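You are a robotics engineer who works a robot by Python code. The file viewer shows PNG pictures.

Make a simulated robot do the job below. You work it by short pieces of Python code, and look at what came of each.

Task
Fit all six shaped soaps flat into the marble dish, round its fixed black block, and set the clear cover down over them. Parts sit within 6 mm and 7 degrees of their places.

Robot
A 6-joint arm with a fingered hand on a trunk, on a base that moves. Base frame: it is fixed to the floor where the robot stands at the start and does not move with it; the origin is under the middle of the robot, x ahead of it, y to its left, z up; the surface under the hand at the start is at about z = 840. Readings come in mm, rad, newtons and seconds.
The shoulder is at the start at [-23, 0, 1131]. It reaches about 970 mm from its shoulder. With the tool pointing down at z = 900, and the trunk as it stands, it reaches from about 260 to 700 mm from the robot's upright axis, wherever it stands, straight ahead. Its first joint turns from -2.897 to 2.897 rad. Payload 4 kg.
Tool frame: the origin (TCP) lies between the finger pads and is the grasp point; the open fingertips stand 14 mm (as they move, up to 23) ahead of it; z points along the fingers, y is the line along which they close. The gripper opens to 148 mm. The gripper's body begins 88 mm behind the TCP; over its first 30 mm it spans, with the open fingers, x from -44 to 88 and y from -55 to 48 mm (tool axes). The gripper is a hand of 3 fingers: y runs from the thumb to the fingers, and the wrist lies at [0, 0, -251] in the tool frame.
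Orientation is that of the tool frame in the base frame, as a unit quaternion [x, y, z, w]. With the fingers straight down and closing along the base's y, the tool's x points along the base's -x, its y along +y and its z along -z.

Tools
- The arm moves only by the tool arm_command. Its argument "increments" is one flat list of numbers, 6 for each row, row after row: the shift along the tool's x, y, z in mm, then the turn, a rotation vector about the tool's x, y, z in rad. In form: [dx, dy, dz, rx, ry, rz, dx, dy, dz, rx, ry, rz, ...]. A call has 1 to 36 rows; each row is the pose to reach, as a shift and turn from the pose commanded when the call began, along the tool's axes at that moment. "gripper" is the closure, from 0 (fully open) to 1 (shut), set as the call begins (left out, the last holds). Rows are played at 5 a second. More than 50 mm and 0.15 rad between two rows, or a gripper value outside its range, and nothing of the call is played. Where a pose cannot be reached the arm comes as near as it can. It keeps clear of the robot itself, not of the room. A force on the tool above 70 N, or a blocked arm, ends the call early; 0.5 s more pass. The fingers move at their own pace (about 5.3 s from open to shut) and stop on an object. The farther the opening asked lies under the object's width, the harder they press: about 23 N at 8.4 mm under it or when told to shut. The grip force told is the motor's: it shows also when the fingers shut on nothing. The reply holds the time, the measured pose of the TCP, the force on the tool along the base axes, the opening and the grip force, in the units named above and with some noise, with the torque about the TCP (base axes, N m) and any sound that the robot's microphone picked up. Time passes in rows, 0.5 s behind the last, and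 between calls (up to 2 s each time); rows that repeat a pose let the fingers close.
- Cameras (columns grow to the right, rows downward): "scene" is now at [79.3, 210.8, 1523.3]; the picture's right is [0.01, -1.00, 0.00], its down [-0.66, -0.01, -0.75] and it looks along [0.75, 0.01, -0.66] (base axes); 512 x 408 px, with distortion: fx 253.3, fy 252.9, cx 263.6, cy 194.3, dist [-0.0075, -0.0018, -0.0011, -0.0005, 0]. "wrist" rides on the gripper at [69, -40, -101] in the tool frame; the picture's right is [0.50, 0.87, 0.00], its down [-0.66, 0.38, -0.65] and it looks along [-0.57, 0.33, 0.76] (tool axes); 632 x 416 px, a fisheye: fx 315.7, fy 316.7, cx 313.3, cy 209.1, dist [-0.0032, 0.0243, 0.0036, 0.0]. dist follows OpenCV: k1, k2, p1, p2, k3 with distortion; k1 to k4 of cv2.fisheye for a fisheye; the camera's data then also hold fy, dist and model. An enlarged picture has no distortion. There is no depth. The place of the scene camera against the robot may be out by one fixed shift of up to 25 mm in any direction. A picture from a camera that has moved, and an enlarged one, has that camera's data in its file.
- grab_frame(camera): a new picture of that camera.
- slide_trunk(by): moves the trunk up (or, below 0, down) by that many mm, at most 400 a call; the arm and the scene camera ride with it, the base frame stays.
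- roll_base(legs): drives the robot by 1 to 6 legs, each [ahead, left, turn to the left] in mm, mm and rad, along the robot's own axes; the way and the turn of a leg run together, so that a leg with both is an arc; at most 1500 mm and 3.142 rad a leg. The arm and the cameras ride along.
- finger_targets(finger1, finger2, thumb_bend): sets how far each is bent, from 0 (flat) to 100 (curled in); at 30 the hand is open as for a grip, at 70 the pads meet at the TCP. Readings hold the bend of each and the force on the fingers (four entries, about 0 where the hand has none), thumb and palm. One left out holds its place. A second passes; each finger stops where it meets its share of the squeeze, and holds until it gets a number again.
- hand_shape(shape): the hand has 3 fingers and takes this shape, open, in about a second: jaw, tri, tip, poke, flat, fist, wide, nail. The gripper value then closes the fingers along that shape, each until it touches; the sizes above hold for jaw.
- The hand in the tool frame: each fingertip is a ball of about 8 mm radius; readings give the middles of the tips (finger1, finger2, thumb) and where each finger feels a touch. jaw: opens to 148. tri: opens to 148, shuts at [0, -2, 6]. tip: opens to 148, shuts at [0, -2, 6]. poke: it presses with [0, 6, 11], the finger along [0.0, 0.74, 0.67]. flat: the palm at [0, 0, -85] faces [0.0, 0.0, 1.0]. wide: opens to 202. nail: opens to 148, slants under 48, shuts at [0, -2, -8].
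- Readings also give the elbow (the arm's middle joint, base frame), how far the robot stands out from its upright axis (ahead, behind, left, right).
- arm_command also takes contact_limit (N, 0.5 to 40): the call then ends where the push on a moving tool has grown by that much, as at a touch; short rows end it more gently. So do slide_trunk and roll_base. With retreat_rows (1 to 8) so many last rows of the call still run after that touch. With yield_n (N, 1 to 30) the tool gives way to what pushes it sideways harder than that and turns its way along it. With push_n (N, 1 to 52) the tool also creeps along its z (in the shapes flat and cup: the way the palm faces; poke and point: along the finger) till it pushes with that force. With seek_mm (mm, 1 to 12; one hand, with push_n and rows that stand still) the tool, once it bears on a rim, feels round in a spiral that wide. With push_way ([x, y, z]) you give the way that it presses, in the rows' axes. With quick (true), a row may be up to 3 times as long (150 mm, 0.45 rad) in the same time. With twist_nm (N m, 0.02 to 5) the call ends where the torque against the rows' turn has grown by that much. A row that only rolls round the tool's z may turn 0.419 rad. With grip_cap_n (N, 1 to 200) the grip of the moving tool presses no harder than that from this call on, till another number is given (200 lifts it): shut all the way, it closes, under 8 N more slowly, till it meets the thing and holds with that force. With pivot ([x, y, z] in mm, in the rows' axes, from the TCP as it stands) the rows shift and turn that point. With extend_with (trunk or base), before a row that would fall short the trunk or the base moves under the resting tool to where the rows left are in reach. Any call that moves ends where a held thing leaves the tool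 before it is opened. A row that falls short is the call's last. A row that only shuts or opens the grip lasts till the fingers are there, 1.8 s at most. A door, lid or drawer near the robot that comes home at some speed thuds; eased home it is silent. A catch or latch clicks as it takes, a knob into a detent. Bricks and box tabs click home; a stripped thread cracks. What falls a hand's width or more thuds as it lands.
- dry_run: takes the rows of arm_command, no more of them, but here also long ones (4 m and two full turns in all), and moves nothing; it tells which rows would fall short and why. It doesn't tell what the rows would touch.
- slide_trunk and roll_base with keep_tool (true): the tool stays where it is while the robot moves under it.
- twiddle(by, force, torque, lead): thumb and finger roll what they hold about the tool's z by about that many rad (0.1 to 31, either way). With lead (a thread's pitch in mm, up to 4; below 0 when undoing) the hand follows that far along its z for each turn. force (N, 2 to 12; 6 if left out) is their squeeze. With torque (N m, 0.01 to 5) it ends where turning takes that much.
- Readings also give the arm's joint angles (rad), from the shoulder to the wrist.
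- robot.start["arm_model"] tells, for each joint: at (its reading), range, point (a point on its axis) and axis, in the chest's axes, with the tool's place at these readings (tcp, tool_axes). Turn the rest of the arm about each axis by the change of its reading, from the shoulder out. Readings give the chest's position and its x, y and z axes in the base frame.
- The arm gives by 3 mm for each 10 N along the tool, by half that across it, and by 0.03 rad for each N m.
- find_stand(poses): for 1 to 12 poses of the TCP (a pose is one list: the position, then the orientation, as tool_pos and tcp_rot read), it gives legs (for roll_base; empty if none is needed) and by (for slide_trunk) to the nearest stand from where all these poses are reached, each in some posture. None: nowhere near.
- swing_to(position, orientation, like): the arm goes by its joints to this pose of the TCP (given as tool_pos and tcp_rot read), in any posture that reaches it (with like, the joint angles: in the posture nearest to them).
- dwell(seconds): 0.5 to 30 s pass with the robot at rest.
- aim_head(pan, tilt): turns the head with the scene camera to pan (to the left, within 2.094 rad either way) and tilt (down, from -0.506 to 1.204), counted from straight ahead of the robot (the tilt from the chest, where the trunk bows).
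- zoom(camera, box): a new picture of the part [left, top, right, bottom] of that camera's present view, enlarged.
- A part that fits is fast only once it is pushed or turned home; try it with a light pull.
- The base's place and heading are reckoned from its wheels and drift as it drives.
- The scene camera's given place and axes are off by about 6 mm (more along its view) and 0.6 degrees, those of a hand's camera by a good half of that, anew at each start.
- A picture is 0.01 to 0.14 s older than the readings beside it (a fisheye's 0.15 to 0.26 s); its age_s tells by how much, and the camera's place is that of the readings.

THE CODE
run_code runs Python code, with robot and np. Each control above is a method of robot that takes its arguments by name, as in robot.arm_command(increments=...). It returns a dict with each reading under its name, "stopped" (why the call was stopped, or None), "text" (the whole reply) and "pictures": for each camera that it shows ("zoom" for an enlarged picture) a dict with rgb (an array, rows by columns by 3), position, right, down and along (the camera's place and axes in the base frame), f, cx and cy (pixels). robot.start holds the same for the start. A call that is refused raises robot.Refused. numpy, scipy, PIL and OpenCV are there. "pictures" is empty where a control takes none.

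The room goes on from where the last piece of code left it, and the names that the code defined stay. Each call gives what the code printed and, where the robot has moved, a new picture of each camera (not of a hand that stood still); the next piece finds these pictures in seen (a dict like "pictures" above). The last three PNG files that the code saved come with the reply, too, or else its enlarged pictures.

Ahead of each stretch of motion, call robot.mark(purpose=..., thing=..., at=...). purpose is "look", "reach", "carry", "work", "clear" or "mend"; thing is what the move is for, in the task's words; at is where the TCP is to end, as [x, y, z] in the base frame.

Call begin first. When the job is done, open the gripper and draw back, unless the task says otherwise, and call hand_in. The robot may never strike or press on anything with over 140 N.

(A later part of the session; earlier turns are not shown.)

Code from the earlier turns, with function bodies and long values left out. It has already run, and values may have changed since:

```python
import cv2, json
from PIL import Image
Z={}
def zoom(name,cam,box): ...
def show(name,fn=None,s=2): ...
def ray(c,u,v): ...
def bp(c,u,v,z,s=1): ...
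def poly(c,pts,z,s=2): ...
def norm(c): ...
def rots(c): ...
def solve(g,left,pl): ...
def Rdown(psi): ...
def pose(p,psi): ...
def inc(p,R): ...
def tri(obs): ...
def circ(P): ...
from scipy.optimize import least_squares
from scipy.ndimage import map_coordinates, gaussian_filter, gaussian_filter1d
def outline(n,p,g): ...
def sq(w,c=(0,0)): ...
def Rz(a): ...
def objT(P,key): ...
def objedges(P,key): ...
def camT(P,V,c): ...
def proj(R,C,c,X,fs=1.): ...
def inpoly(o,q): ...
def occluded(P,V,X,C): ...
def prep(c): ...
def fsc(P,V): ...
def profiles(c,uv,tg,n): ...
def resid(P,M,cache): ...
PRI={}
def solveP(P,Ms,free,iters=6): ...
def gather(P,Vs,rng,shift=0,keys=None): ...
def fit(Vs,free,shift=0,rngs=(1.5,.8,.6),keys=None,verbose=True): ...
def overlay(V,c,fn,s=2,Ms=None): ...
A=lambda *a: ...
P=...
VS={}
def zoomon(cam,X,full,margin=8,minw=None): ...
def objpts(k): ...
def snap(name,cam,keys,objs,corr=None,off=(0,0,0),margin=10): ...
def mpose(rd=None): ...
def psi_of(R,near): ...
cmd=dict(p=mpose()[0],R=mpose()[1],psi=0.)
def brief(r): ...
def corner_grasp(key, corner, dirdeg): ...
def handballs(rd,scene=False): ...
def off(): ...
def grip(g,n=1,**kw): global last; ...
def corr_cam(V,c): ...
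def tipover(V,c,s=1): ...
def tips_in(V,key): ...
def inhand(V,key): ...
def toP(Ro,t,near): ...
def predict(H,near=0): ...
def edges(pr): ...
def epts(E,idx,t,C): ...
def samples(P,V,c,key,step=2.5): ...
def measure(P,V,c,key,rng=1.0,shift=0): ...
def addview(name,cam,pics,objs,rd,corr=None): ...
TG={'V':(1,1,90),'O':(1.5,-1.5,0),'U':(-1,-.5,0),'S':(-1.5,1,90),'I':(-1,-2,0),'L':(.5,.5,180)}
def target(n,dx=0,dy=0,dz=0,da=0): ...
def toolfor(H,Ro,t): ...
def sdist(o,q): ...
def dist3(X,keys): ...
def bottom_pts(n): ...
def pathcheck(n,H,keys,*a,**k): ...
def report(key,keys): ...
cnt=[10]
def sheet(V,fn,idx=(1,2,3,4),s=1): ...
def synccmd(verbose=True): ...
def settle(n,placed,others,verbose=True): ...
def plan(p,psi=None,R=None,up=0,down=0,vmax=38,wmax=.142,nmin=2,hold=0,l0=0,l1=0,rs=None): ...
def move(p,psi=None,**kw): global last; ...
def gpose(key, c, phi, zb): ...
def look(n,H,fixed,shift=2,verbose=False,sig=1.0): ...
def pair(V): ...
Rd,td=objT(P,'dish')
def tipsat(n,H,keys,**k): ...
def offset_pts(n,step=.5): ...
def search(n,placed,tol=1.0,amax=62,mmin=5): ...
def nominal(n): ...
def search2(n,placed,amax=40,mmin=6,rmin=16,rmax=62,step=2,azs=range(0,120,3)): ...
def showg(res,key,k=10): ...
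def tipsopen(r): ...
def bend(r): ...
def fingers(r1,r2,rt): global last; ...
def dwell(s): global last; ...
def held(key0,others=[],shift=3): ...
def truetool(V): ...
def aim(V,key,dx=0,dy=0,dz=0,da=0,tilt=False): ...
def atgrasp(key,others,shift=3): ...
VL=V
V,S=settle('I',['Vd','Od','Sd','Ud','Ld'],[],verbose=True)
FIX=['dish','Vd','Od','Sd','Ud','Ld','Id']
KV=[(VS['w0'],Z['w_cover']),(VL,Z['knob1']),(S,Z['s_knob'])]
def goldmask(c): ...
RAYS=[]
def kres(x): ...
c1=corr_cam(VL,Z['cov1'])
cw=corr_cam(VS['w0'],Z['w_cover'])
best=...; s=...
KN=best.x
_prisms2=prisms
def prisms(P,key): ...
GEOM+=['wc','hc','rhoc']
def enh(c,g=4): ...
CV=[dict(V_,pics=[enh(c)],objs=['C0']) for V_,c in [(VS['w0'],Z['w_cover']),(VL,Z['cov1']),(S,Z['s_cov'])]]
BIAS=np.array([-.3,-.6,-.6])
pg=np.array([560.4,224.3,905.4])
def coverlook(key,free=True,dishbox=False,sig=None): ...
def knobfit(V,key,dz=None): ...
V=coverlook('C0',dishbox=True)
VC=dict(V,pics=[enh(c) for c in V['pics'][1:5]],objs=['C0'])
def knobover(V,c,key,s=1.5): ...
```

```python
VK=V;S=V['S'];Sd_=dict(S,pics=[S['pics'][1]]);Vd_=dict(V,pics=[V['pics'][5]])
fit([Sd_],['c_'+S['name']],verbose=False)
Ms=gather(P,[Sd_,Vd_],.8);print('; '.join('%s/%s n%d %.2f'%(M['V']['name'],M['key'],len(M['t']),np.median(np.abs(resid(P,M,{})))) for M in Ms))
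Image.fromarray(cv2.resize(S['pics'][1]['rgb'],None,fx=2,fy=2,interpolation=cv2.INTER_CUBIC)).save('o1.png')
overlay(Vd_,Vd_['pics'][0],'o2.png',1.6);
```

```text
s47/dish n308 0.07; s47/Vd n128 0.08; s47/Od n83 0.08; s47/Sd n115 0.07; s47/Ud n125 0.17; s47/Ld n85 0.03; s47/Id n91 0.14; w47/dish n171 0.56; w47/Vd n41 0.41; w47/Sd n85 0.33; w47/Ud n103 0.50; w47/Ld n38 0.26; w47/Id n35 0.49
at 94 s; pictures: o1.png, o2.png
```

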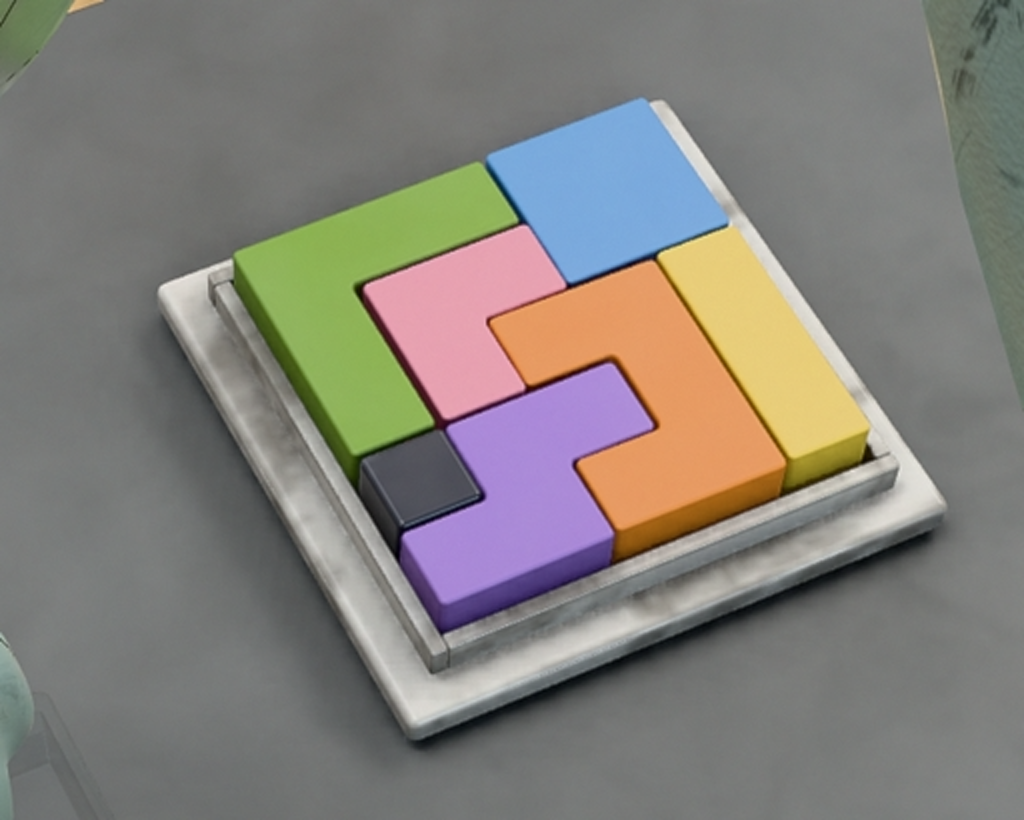

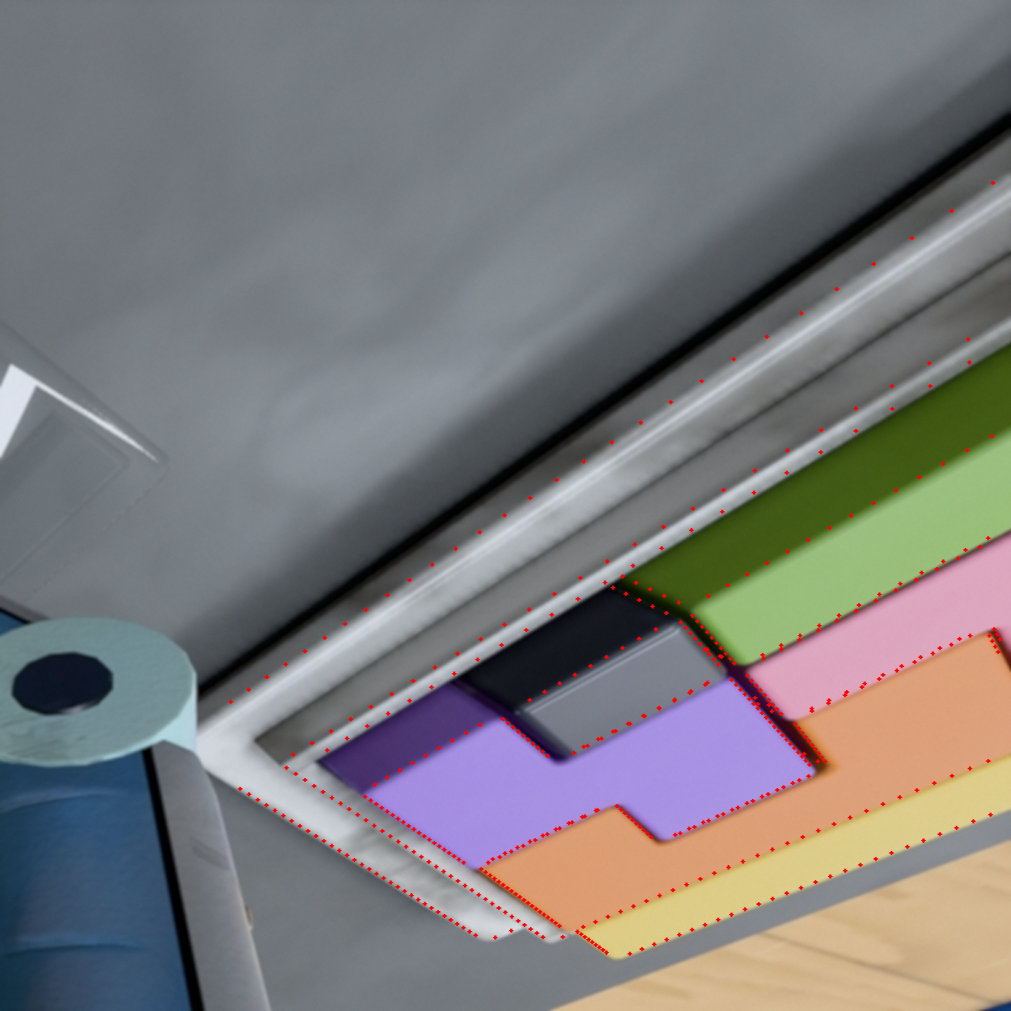

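```python
move(cmd['p']+[0,0,-1.6],nmin=1)
grip(1-18.5/148,grip_cap_n=6.5)
def cover(init,sig,camfit,shift=2,dishbox=False,verbose=True):
    key='Ch%d'%(cnt[0]+1);P[key]=np.array(init,float);V=coverlook(key,dishbox=dishbox);S=V['S']
    Vf=dict(V,pics=V['pics'][camfit],objs=FIX);fit([Vf],['c_'+V['name']],shift=3,verbose=verbose,rngs=(1.2,.7,.5))
    fit([dict(S,pics=S['pics'][-1:])],['c_'+S['name']],verbose=False,rngs=(.7,.5))
    V['C']=dict(V,pics=[enh(c) for c in V['pics'][1:5]],objs=[key]);S['C']=dict(S,pics=[enh(S['pics'][0])],objs=[key])
    print('true-cmd',truetool(V)[0]-cmd['p']);return V,key
def knobpos(V,key,zsig=.4):
    c=V['pics'][0];R,C=camT(P,V,c);Rc,tc=objT(P,key);cx,cy,zt,hh,hn,rh,rn,rb,ch=KN;zt=zt-P['zm'][0];cc=corr_cam(V,c)
    def sd(D,t):
        o=Rc.T@(C-t);D=D@Rc;t0=(np.array([0,0,zt-12])-o)@D.mean(0);X=o+D[:,None]*(t0+np.linspace(-30,30,400))[None,:,None]
        r=np.hypot(X[...,0],X[...,1]);z=X[...,2];a,b=r-(rh-rb),z-(zt-rb);d1=np.hypot(np.maximum(a,0),np.maximum(b,0))+np.minimum(np.maximum(a,b),0)-rb
        d1=np.maximum(np.maximum(d1,((r-rh)*ch+(zt-hh-z)*(rh-rn))/np.hypot(ch,rh-rn)),zt-hh-ch-z)
        return np.minimum(d1,np.maximum(np.maximum(r-rn,zt-hh-ch-hn-z),z-zt+5)).min(1)
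    ct=goldmask(c)[::6];D=np.array([ray(cc,*u)[1] for u in ct])
    s=least_squares(lambda x:np.r_[sd(D,tc+x[:3])-x[3],x[2]/zsig],np.zeros(4),loss='cauchy',f_scale=.15);print('knob shift',s.x,np.median(abs(s.fun)));return s.x[:3]
knobpos(VK,'C0')
V,key=cover(np.r_[P['C0'],P['zm'][0],0,0],1,slice(5,6),dishbox=True)
PRI[key]=(P[key].copy(),[1.5,1.5,1,.7,.5,.5]);fit([V['C'],V['S']['C']],[key],shift=1.5,rngs=(1,.7,.5))
knobpos(V,key);print(tips_in(V,key))
Image.fromarray(knobover(V,V['pics'][0],key)).save('o1.png');overlay(V['S']['C'],V['S']['C']['pics'][0],'o2.png');
```

```text
t 94.7 stop None | p [561.1 224.4 903.6] psi -174.16 tilt [ 0.23 -0.1 ] | cmd [560.7 224.9 904.4] -174.09
   F [0.6, 0.3, 0.2] M [0.0, -0.02, 0.01] w 47.3 grip 0.0 ff [0.0, 0.0, 0.0, 0.0, 0.0, 0.0] bend [58.0, 58.0, 57.0] tips [[27.4, 15.9, 5.4], [-26.7, 15.9, 6.4], [-0.3, -32.0, 5.8]]
   q [-0.456, 0.387, 0.0, 2.142, -0.12, 0.497, 2.03] chest [159.0, 44.5, 1134.1] [211.4, 41.8, 0.004]
   > joints allow a turn about the tool's z of: [0.873, -5.061]
t 95.8 stop None | p [561.  224.4 903.3] psi -174.27 tilt [ 0.23 -0.1 ] | cmd [560.7 224.9 904.4] -174.09
   F [0.9, 0.8, 0.6] M [0.0, 0.05, -0.03] w 23.7 grip 4.5 ff [3.7, 3.3, 0.1, 0.0, 3.6, 0.0] bend [64.0, 65.0, 64.0] tips [[16.0, 8.8, 4.6], [-16.4, 8.4, 4.7], [-0.6, -19.3, 6.5]]
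   q [-0.456, 0.387, 0.0, 2.142, -0.12, 0.497, 2.03] chest [158.9, 44.5, 1134.1] [211.4, 41.8, 0.004]
   > mean force: [0.08, 0.26, -0.16]
   > touch: [[11.3, 7.8, 6.2], [-10.6, 6.3, 5.9], [0.0, -13.1, 5.4]]
   > joints allow a turn about the tool's z of: [0.873, -5.061]
knob shift [-0.19 -0.03  0.    0.24] 0.0645206315619849
c_w48 [-1.47 -0.97  0.24 -0.02  0.04  0.02] +- [0.26 0.22 0.26 0.05 0.04 0.04]
w48/dish n189 0.12; w48/Vd n34 0.14; w48/Sd n88 0.05; w48/Ud n98 0.14; w48/Ld n34 0.19; w48/Id n35 0.01
true-cmd [-0.57 -1.65 -1.02]
Ch48 [560.6  223.65   6.11 851.45  -0.71   0.02] +- [0.07 0.07 0.07 0.16 0.21 0.14]
w48/Ch48 n21 0.08; w48/Ch48 n21 0.22; w48/Ch48 n35 0.07; w48/Ch48 n34 0.11; s48/Ch48 n143 0.43
knob shift [-0.46 -1.03  0.    0.22] 0.11295691659631249
[[ 15.39  -9.81  47.31]
 [-17.01  -9.27  47.05]
 [ -1.09  18.38  45.61]]
at 96 s; pictures: scene, wrist, o1.png, o2.png
```

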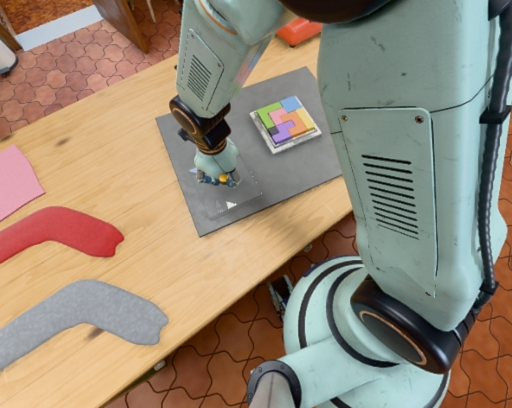

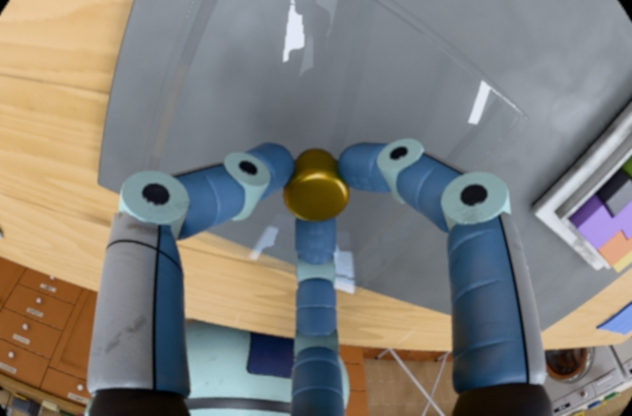

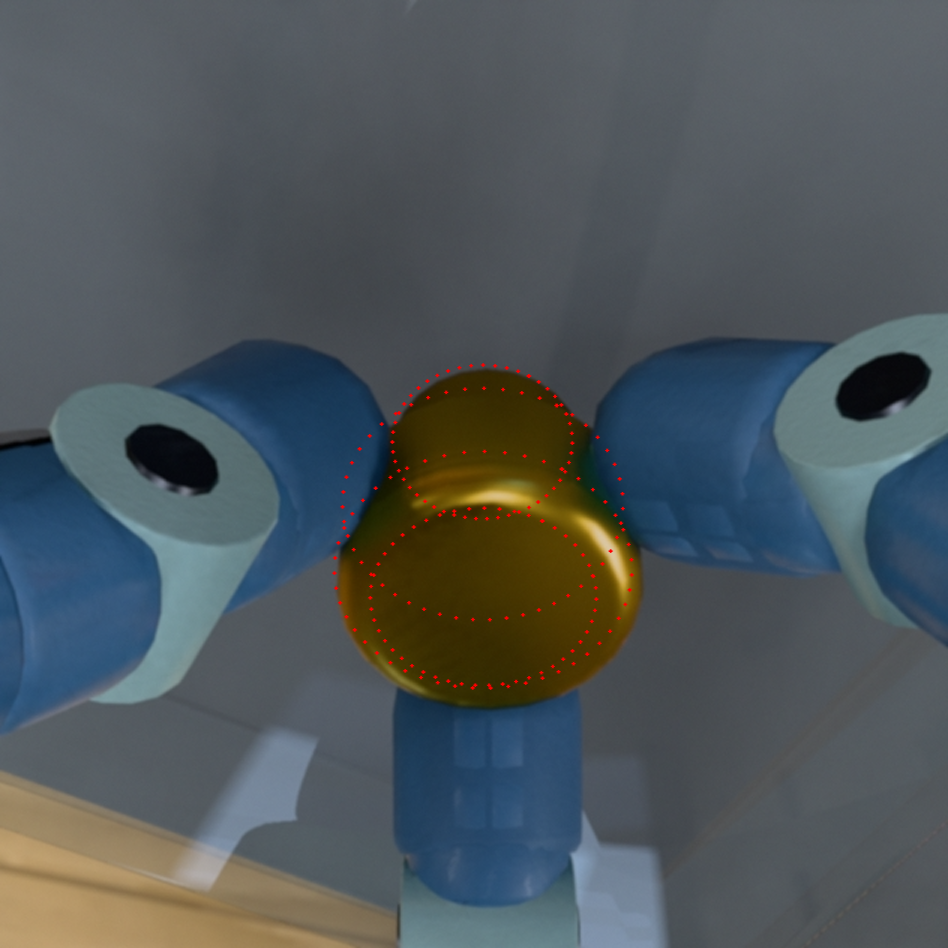

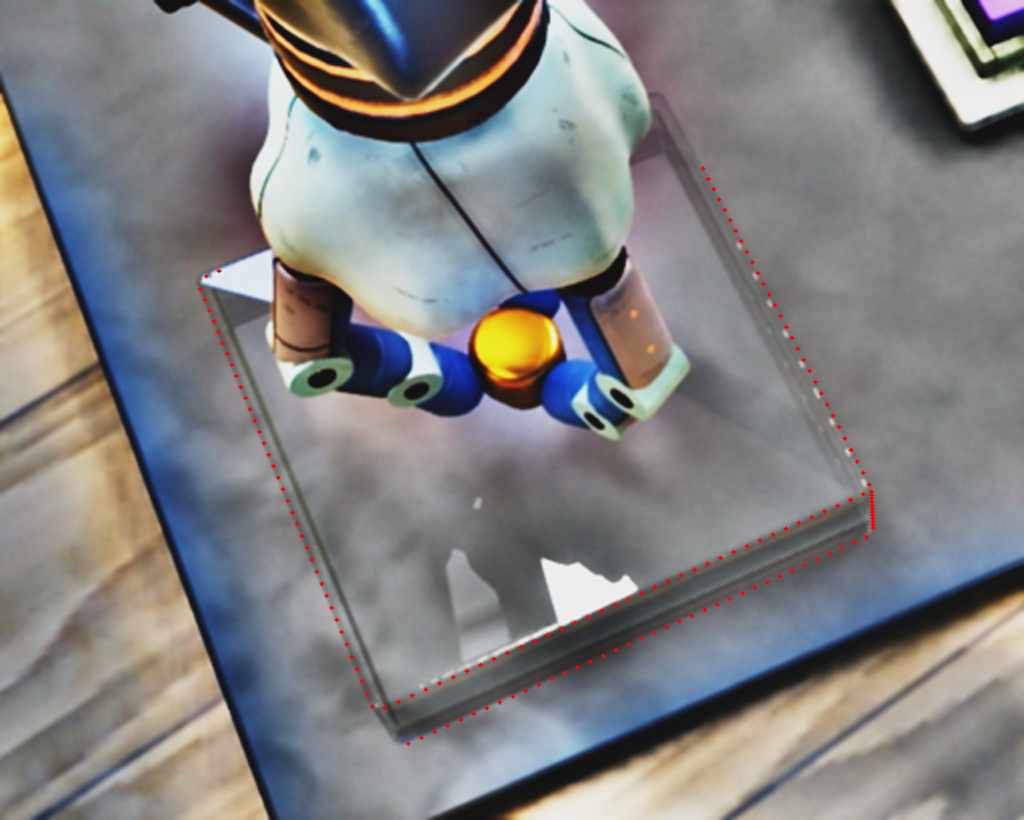

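```python
P['wc']=A(149.5);P['hc']=A(32.0)
P[key]=np.r_[P['C0'],P['zm'][0],0,0]
fit([V['C']],['c_'+V['name']],shift=2,rngs=(1,.7,.5));knobpos(V,key);H=inhand(V,key);print(H)
robot.mark(purpose='carry',thing='clear cover',at=[701.6,-3.2,915.])
move(cmd['p']+[2,-3,30],l0=15,vmax=8,hold=1)
q=toP(cmd['R']@H[0],cmd['p']+[-.5,-1,-.5]+cmd['R']@H[1],6)
V,key=cover(q,1,slice(5,6),dishbox=True)
p_,R_=truetool(V);P[key]=toP(R_@H[0],p_+R_@H[1],6);print(P[key])
PRI[key]=(P[key].copy(),[1.5,1.5,1,1,1.5,1.5]);fit([V['C']],[key],shift=2,rngs=(1,.7,.5))
knobpos(V,key);print(tips_in(V,key))
Image.fromarray(knobover(V,V['pics'][0],key)).save('o1.png');overlay(V['S']['C'],V['S']['C']['pics'][0],'o2.png');
```

```text
c_w48 [-2.48 -0.61 -0.47  0.03 -0.04 -0.04] +- [0.18 0.22 0.08 0.06 0.06 0.06]
w48/Ch48 n23 0.05; w48/Ch48 n21 0.04; w48/Ch48 n36 0.02; w48/Ch48 n36 0.05
knob shift [-0.25  0.21  0.    0.12] 0.10081954822537685
(array([[ 1.  , -0.01,  0.  ],
       [-0.01, -1.  ,  0.  ],
       [ 0.  , -0.  , -1.  ]]), array([ 0.49,  0.01, 51.25]))
t 97.2 stop None | p [563.4 219.9 935.3] psi -174.16 tilt [ 0.23 -0.1 ] | cmd [562.7 221.9 934.4] -174.09
   F [-0.1, -0.3, -2.3] M [0.0, 0.04, -0.03] w 23.3 grip 6.8 ff [4.5, 4.7, 0.0, 0.0, 4.8, 0.0] bend [65.0, 65.0, 64.0] tips [[16.0, 8.8, 4.6], [-16.4, 8.4, 4.7], [-0.6, -19.3, 6.5]]
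   q [-0.452, 0.321, 0.0, 2.126, -0.103, 0.579, 2.005] chest [159.0, 44.4, 1134.1] [211.4, 41.8, 0.004]
   > touch: [[11.3, 5.9, 5.8], [-10.7, 5.8, 5.0], [-0.4, -12.8, 6.3]]
   > joints allow a turn about the tool's z of: [0.873, -4.887]
c_w49 [-1.97 -0.77  1.17 -0.02 -0.06 -0.  ] +- [0.21 0.26 0.26 0.04 0.05 0.05]
w49/dish n218 0.15; w49/Vd n90 0.18; w49/Od n47 0.23; w49/Sd n88 0.17; w49/Ud n110 0.30; w49/Ld n74 0.17; w49/Id n79 0.23
true-cmd [ 0.55 -0.31 -0.94]
[563.89 221.64   6.16 882.22   0.     0.04]
Ch49 [564.13 221.6    6.33 881.94  -0.27  -0.13] +- [0.07 0.06 0.07 0.23 0.32 0.15]
w49/Ch49 n24 0.07; w49/Ch49 n23 0.03; w49/Ch49 n37 0.05; w49/Ch49 n37 0.05
knob shift [-0.28  0.35  0.    0.12] 0.08920876796255922
[[ 15.14  -9.1   46.9 ]
 [-17.26  -8.39  46.77]
 [ -1.19  19.17  45.11]]
at 97 s; pictures: scene, wrist, o1.png, o2.png
```

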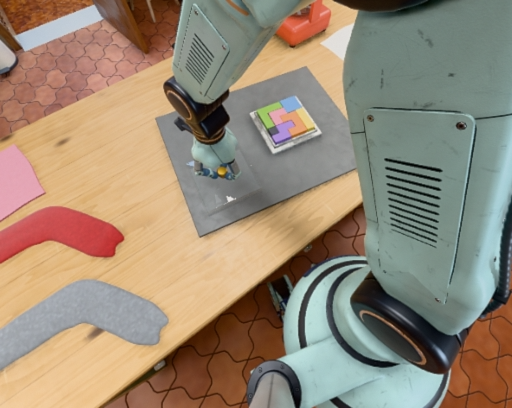

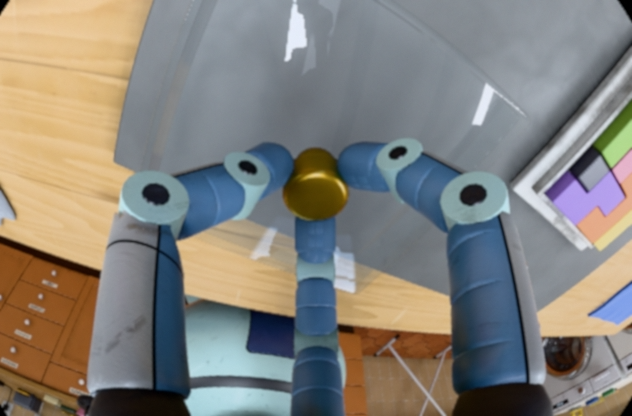

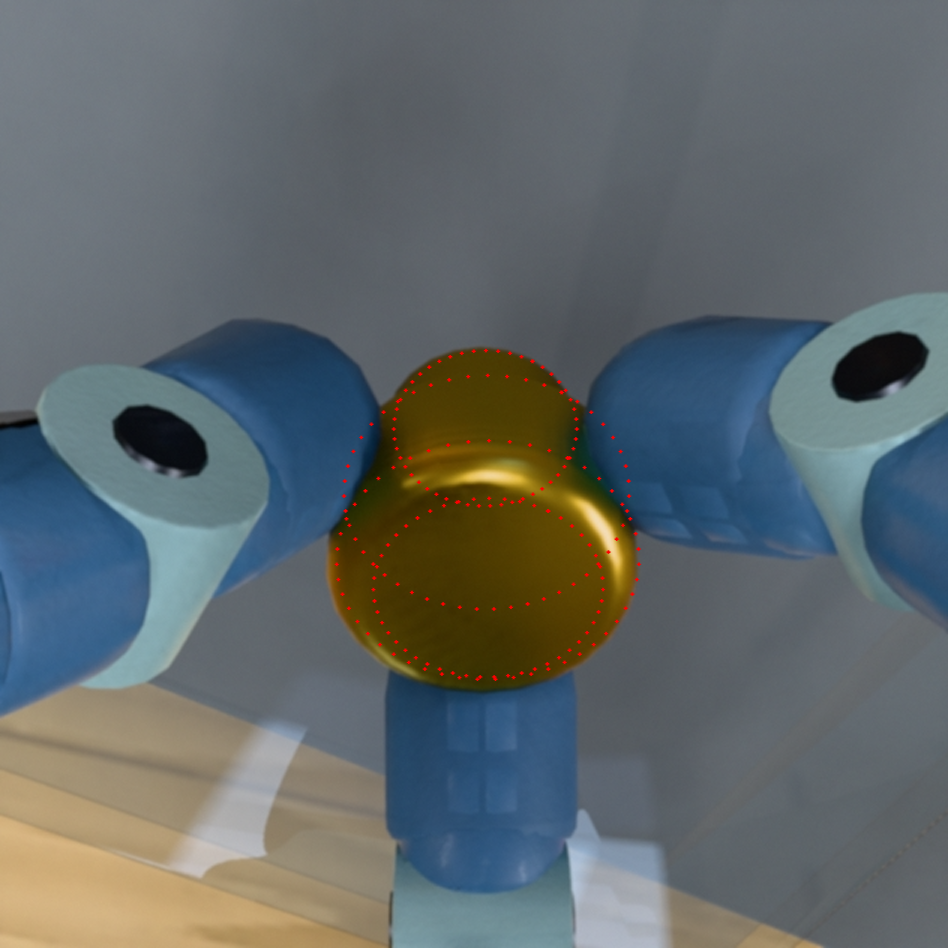

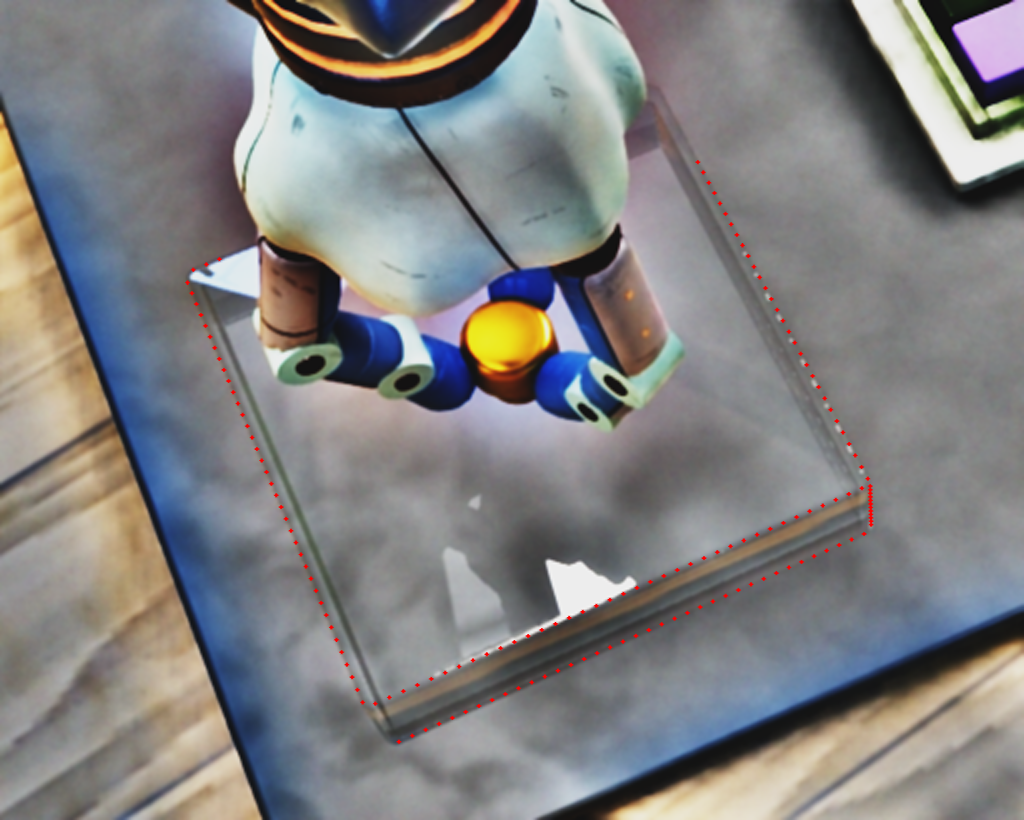

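```python
TG['C']=(0,0,0)
_bp=bottom_pts
def bottom_pts(n):
    if n!='C':return _bp(n)
    q=np.concatenate([np.linspace(a,b,40) for o in (sq(143.2),sq(149.4)) for a,b in zip(o,np.roll(o,-1,0))]);return np.c_[q,np.zeros(len(q))]
H2=inhand(V,key);H=(H[0],(H[1]+H2[1])/2)
pt,Rt=toolfor(H,*target('C',dz=14.5));ps=psi_of(Rt,-174);print(pt,ps,np.degrees(Rt[:2,2]))
kw=dict(R=Rt,up=35,down=20,l1=17,hold=2,vmax=30)
pathcheck('C',H,FIX,pt,ps,**kw)
BIAS=np.array([-.5,-1.1,-.6])
move(pt-BIAS,ps,**kw)
def coverfit(sig=1):
    q=toP(cmd['R']@H[0],cmd['p']+BIAS+cmd['R']@H[1],6)
    V,key=cover(q,1,slice(1,5))
    p_,R_=truetool(V);P[key]=toP(R_@H[0],p_+R_@H[1],6);print('by grip:');report(key,['dish'])
    PRI[key]=(P[key].copy(),np.array([.5,.5,.4,.5,.3,.3])*sig);fit([V['C']],[key],rngs=(.7,.5))
    knobpos(V,key);report(key,['dish']);return V,key
V,key=coverfit()
sheet(dict(V,objs=['dish',key]),'o1.png');overlay(dict(V['S'],objs=[key]),V['S']['pics'][0],'o2.png');
```

```text
[700.83  -3.25 930.91] -174.47408107526175 [0.2 0. ]
16 rows; piece {'dishbase': 14.5, 'dishrim': 4.33, 'dishblock': 7.3, 'Vd': 6.25, 'Od': 6.16, 'Sd': 6.3, 'Ud': 7.26, 'Ld': 21.98, 'Id': 7.64} tip centres {'dishbase': 59.37, 'dishrim': 67.42, 'dishblock': 44.42, 'Vd': 42.56, 'Od': 39.14, 'Sd': 38.72, 'Ud': 37.53, 'Ld': 36.97, 'Id': 49.34}
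t 100.5 stop None | p [701.7  -3.9 930.5] psi -174.73 tilt [0.45 0.14] | cmd [701.33  -2.15 931.51] -174.47
   F [0.0, -1.2, -1.9] M [0.03, 0.0, -0.02] w 23.7 grip 6.4 ff [4.5, 4.2, 0.1, 0.1, 4.9, 0.0] bend [64.0, 65.0, 64.0] tips [[16.4, 9.2, 5.8], [-16.4, 8.4, 4.7], [-0.6, -19.3, 6.5]]
   q [0.096, 0.504, 0.0, 1.77, 0.021, 0.733, 1.368] chest [159.0, 44.4, 1134.1] [211.4, 41.8, 0.004]
   > mean force: [0.02, 0.02, -1.93]
   > touch: [[11.0, 5.7, 5.8], [-11.0, 5.6, 4.4], [0.1, -13.2, 5.7]]
   > joints allow a turn about the tool's z of: [1.571, -4.363]
c_w50 [-0.11  1.26  0.12 -0.02 -0.01 -0.06] +- [0.15 0.14 0.06 0.04 0.04 0.04]
w50/dish n10 0.15; w50/Sd n8 0.13; w50/Ud n38 0.04; w50/Ld n19 0.02; w50/Id n24 0.06; w50/dish n35 0.07; w50/Vd n21 0.02; w50/Sd n7 0.09; w50/Ud n24 0.08; w50/Ld n20 0.02; w50/dish n77 0.10; w50/Vd n23 0.08; w50/Od n36 0.31; w50/Ud n20 0.12; w50/Ld n36 0.05; w50/Id n22 0.21; w50/dish n113 0.11; w50/Vd n68 0.03; w50/Od n25 0.33; w50/Sd n7 0.14; w50/Ud n44 0.14; w50/Ld n57 0.05; w50/Id n17 0.20
true-cmd [-0.12 -1.45 -0.82]
by grip:
Ch50 off its place: dx 0.56 dy -0.31 ang -0.25 height 14.29 tilt 0.10 -0.25
   now {'dishbase': 13.84, 'dishrim': 3.64, 'dishblock': 7.06}
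   if lowered {'dishbase': 3.0, 'dishrim': 0.5, 'dishblock': 7.06}
Ch50 [701.98  -3.38   6.05 878.94   0.09  -0.13] +- [0.06 0.09 0.08 0.15 0.22 0.12]
w50/Ch50 n23 0.19; w50/Ch50 n22 0.04; w50/Ch50 n34 0.06; w50/Ch50 n35 0.05
knob shift [0.31 0.32 0.01 0.29] 2.854694089662693
Ch50 off its place: dx 0.34 dy -0.18 ang 0.15 height 13.91 tilt 0.07 -0.14
   now {'dishbase': 13.64, 'dishrim': 3.37, 'dishblock': 7.01}
   if lowered {'dishbase': 3.0, 'dishrim': 0.84, 'dishblock': 7.01}
at 101 s; pictures: scene, wrist, o1.png, o2.png
```

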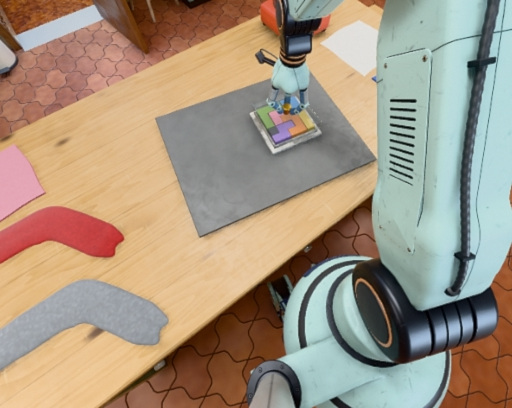

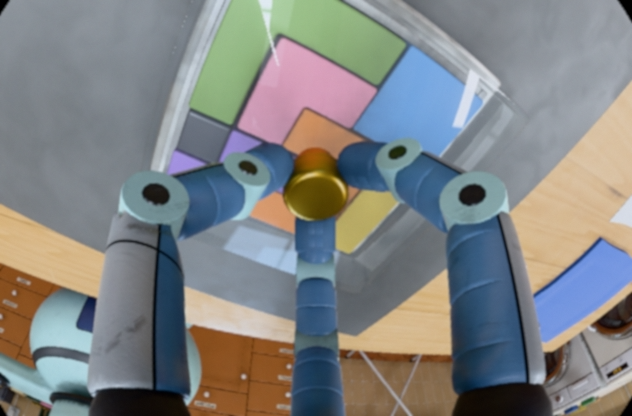

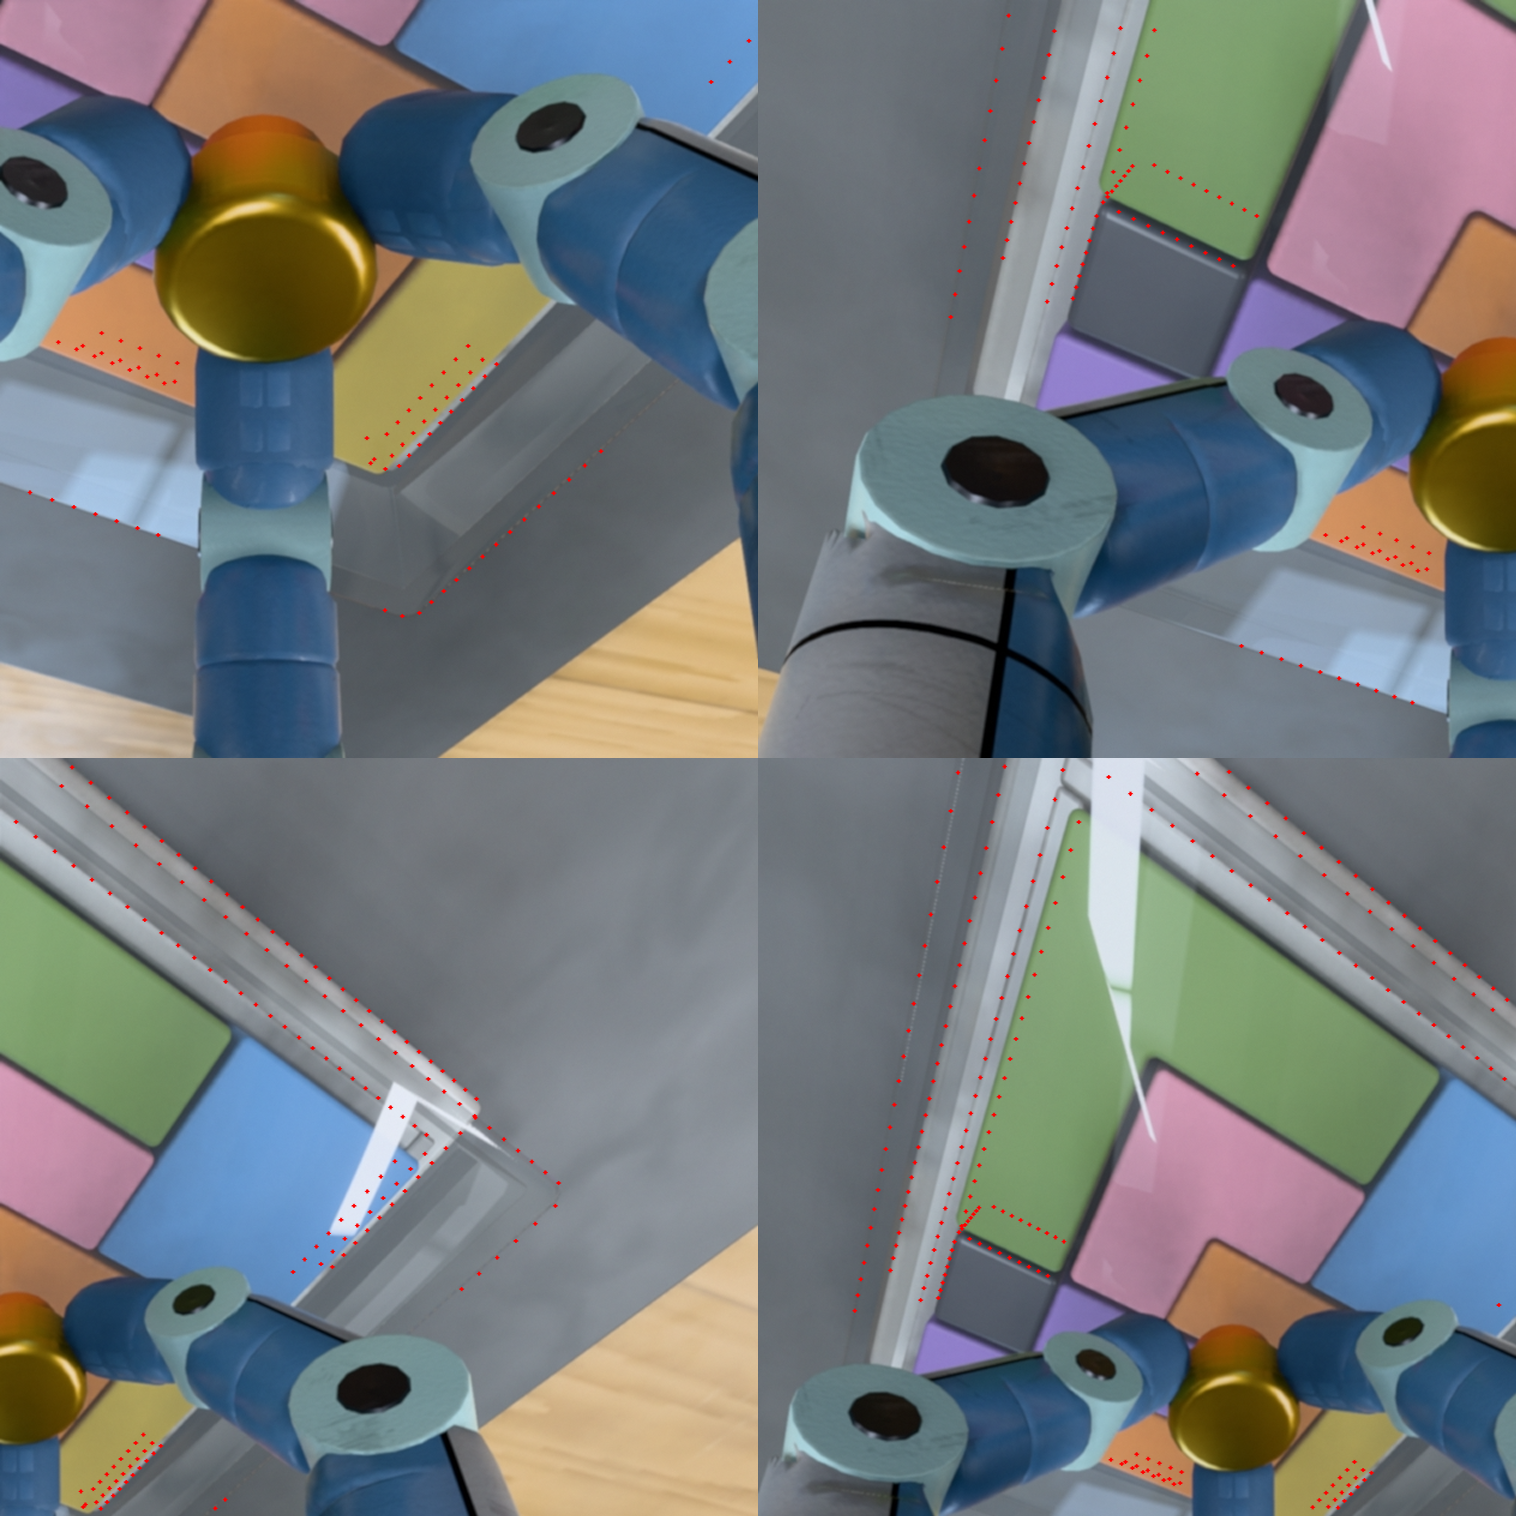

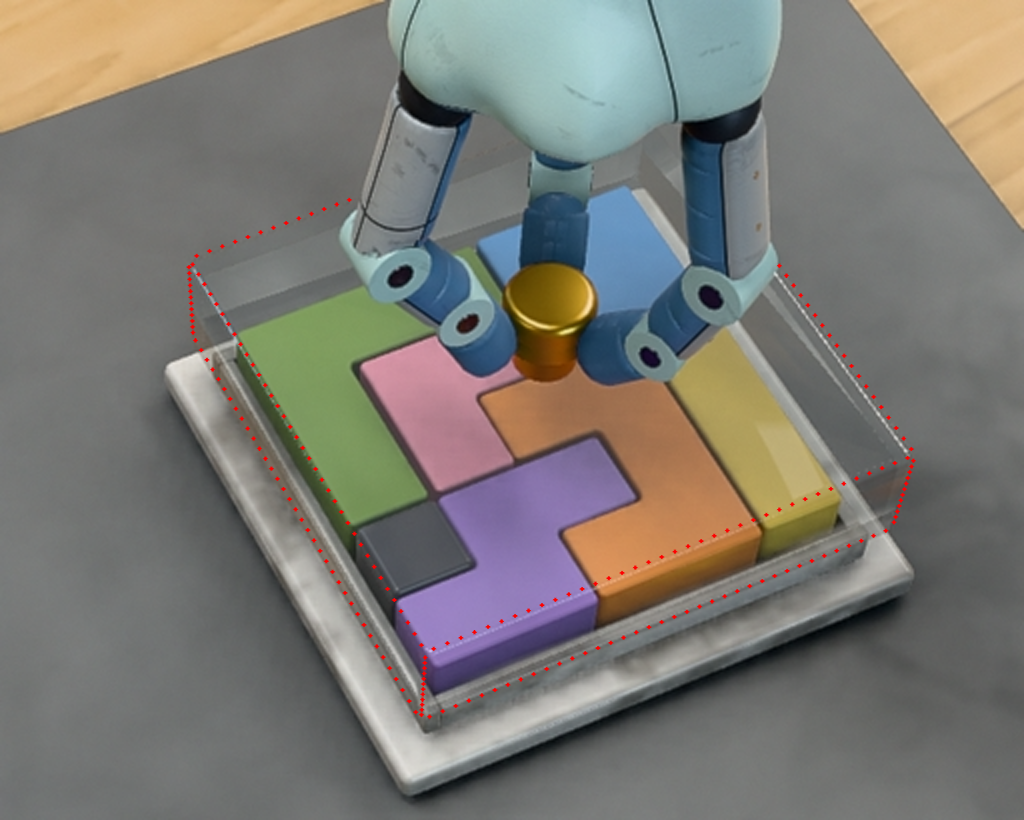

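```python
H=inhand(V,key)
move(cmd['p']+Rd@[-.2,.1,-17],l1=16,vmax=2,hold=1,contact_limit=3.5)
V,key=coverfit(2)
overlay(dict(V['S'],objs=[key]),V['S']['pics'][0],'o2.png');
```

```text
t 103.0 stop stopped in row 10: the force on the tool changed by as much as was asked; the commanded pose now lies on the row's line, as far along as the tool got | p [700.8  -3.4 916.3] psi -174.73 tilt [0.57 0.14] | cmd [701.12  -2.07 916.3 ] -174.47
   F [0.2, -0.7, 0.1] M [0.01, 0.02, 0.0] w 23.7 grip 6.3 ff [4.9, 4.6, 0.0, 0.0, 5.3, 0.1] bend [64.0, 65.0, 64.0] tips [[16.4, 9.2, 5.8], [-16.4, 8.4, 4.7], [-0.2, -19.5, 4.6]]
   q [0.094, 0.529, 0.0, 1.777, 0.021, 0.702, 1.368] chest [158.9, 44.4, 1134.1] [211.4, 41.8, 0.004]
   > touch: [[10.9, 5.6, 6.0], [-11.2, 5.6, 4.8], [-0.2, -13.0, 6.7]]
   > joints allow a turn about the tool's z of: [1.571, -4.363]
   > stopped in row 10: the force on the tool changed by as much as was asked; the commanded pose now lies on the row's line, as far along as the tool got
c_w51 [-1.08  0.03  1.03  0.02 -0.05  0.04] +- [0.14 0.13 0.06 0.05 0.04 0.04]
w51/Sd n9 0.03; w51/Ud n45 0.06; w51/Ld n22 0.03; w51/Id n20 0.04; w51/dish n34 0.04; w51/Vd n25 0.02; w51/Sd n10 0.04; w51/Ud n28 0.21; w51/Ld n14 0.06; w51/dish n60 0.10; w51/Vd n24 0.10; w51/Od n28 0.34; w51/Ud n18 0.06; w51/Ld n36 0.04; w51/Id n13 0.02; w51/dish n94 0.08; w51/Vd n68 0.03; w51/Od n20 0.35; w51/Sd n8 0.09; w51/Ud n33 0.17; w51/Ld n49 0.10
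true-cmd [-0.19 -0.9  -0.15]
by grip:
Ch51 off its place: dx 0.15 dy 0.49 ang 0.21 height -0.63 tilt 0.09 -0.17
   now {'dishbase': -0.96, 'dishrim': 0.62, 'dishblock': 7.66}
   if lowered {'dishbase': 3.0, 'dishrim': 0.62, 'dishblock': 7.66}
Ch51 [701.52  -2.29   6.12 864.27   0.2    0.19] +- [0.08 0.1  0.08 0.22 0.27 0.18]
w51/Ch51 n24 0.11; w51/Ch51 n23 0.07; w51/Ch51 n36 0.06; w51/Ch51 n37 0.10
knob shift [-0.26 -0.31  0.    0.21] 0.8134939696093042
Ch51 off its place: dx -0.01 dy 0.94 ang 0.22 height -0.76 tilt 0.22 0.17
   now {'dishbase': -1.27, 'dishrim': 0.16, 'dishblock': 8.11}
   if lowered {'dishbase': 3.0, 'dishrim': 0.16, 'dishblock': 8.11}
at 103 s; pictures: scene, wrist, o2.png
```

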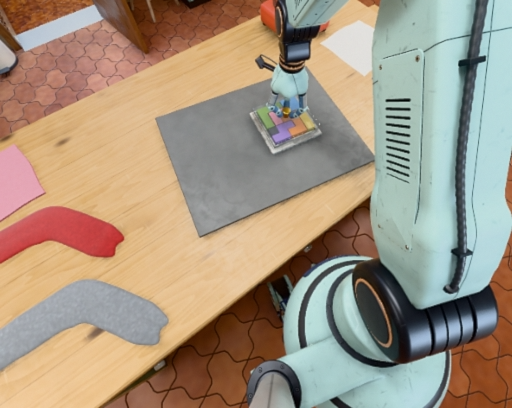

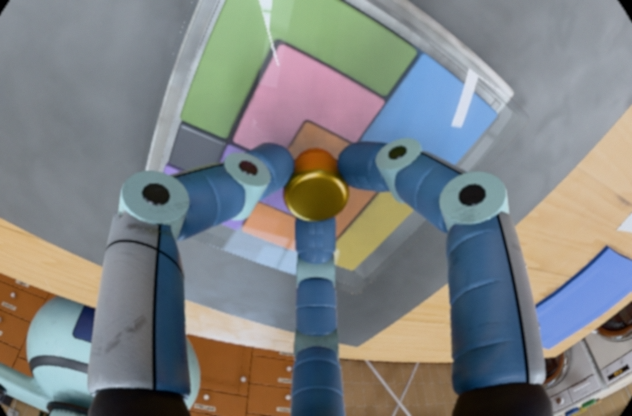

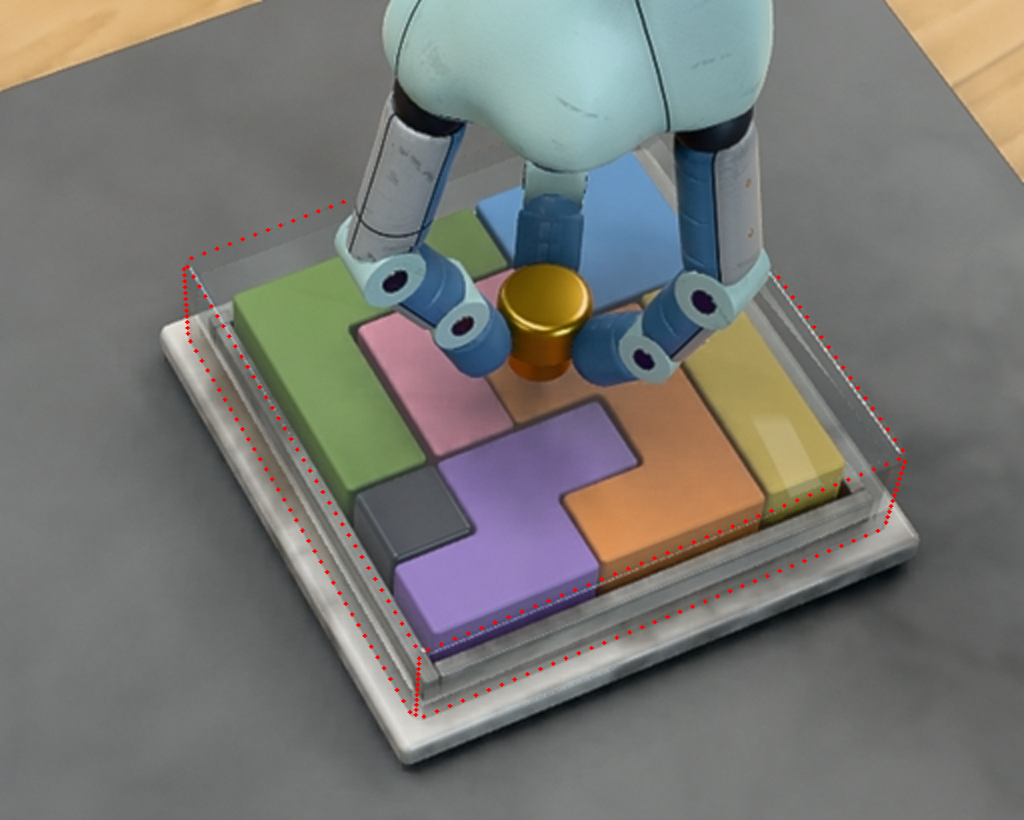

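```python
pe=cmd['p']+[0,0,160]
robot.mark(purpose='clear',thing='clear cover',at=[float(x) for x in pe])
rows,new,X=plan(pe,vmax=25)
last=robot.arm_command(increments=[0.]*18+rows,gripper=0.0);cmd.update(new);brief(last)
```

```text
t 107.5 stop None | p [ 701.9   -4.9 1075.8] psi -174.73 tilt [0.57 0.14] | cmd [ 701.12   -2.07 1076.3 ] -174.47
   F [0.7, -0.2, -0.3] M [-0.03, -0.01, -0.01] w 148.1 grip 0.1 ff [0.0, 0.0, 0.0, 0.1, 0.1, 0.0] bend [30.0, 30.0, 30.0] tips [[71.4, 40.9, 5.6], [-70.5, 41.7, 5.7], [0.4, -82.0, 6.0]]
   q [0.101, 0.3, 0.0, 1.634, 0.017, 1.072, 1.372] chest [158.9, 44.4, 1134.1] [211.4, 41.8, 0.004]
   > joints allow a turn about the tool's z of: [1.571, -4.363]
at 108 s; pictures: scene, wrist
```

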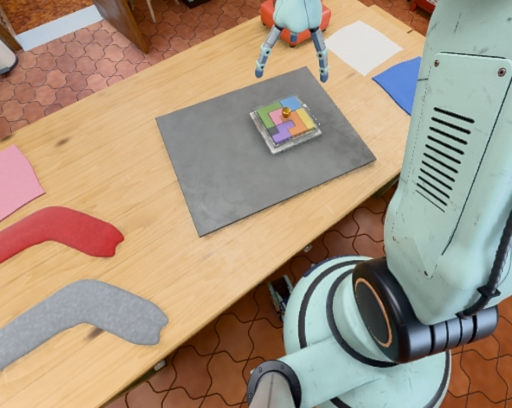

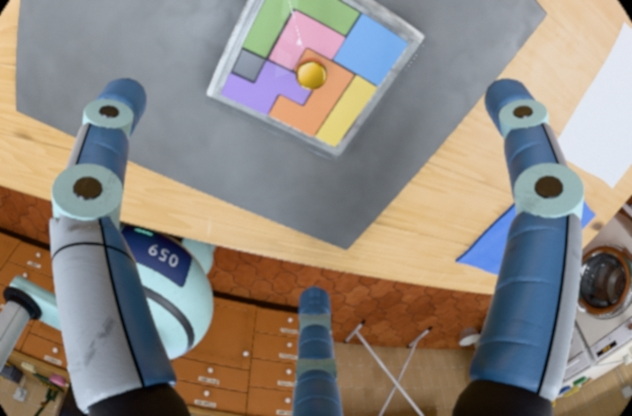

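```python
P['Cf']=P[key].copy()
Vf=snap('wf','wrist',[(FIX,objpts('dish'))],FIX,margin=12);Sf=snap('sf','scene',[(FIX,np.r_[objpts('dish'),objpts('Cf')])],FIX,corr=['c_s2'],off=(15,3,0),margin=5)
PRI['c_wf']=(0,[2,2,2,.1,.1,.1])
fit([Vf,Sf],['c_wf','c_sf'],shift=3,verbose=False)
for k in FIX[1:]:PRI[k]=(P[k].copy(),[1,1,1])
Ms=fit([Vf,Sf],FIX[1:]+['c_wf','c_sf'],rngs=(.7,.5),verbose=False)
for k in FIX[1:]:print(k,(Rd.T@(objT(P,k)[1]-target(k[0])[1]))[:2],'%.2f deg'%(P[k][2]-P['dish'][2]-TG[k[0]][2]))
print('; '.join('%s/%s %.2f'%(M['V']['name'],M['key'],np.median(np.abs(resid(P,M,{})))) for M in Ms))
PRI['Cf']=(P['Cf'].copy(),[2,2,2,2,1,1])
fit([dict(v,pics=[enh(v['pics'][0])],objs=['Cf']) for v in (Vf,Sf)],['Cf'],rngs=(.8,.6));report('Cf',['dish'])
for v,f in ((Vf,'o1.png'),(Sf,'o2.png')):Image.fromarray(knobover(v,v['pics'][0],'Cf',2 if v is Sf else 1.6)).save(f)
```

```text
Vd [0.09 1.08] 0.10 deg
Od [0.9  0.76] -0.18 deg
Sd [-0.4   0.86] 0.10 deg
Ud [0.48 0.9 ] -0.66 deg
Ld [ 0.19 -0.09] -0.12 deg
Id [1.31 0.74] -0.58 deg
wf/dish 0.11; wf/Vd 0.04; wf/Od 0.08; wf/Sd 0.08; wf/Ud 0.13; wf/Ld 0.11; wf/Id 0.13; sf/dish 0.09; sf/Vd 0.20; sf/Od 0.10; sf/Sd 0.07; sf/Ud 0.08; sf/Ld 0.20; sf/Id 0.11
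Cf [701.67  -2.45   6.31 863.07   0.51   0.25] +- [0.08 0.1  0.08 0.15 0.18 0.14]
wf/Cf n111 0.08; sf/Cf n189 0.19
Cf off its place: dx 0.13 dy 0.78 ang 0.41 height -1.96 tilt 0.53 0.20
   now {'dishbase': -2.91, 'dishrim': 0.1, 'dishblock': 7.82}
   if lowered {'dishbase': 3.0, 'dishrim': 0.1, 'dishblock': 7.82}
at 108 s; pictures: o1.png, o2.png
```

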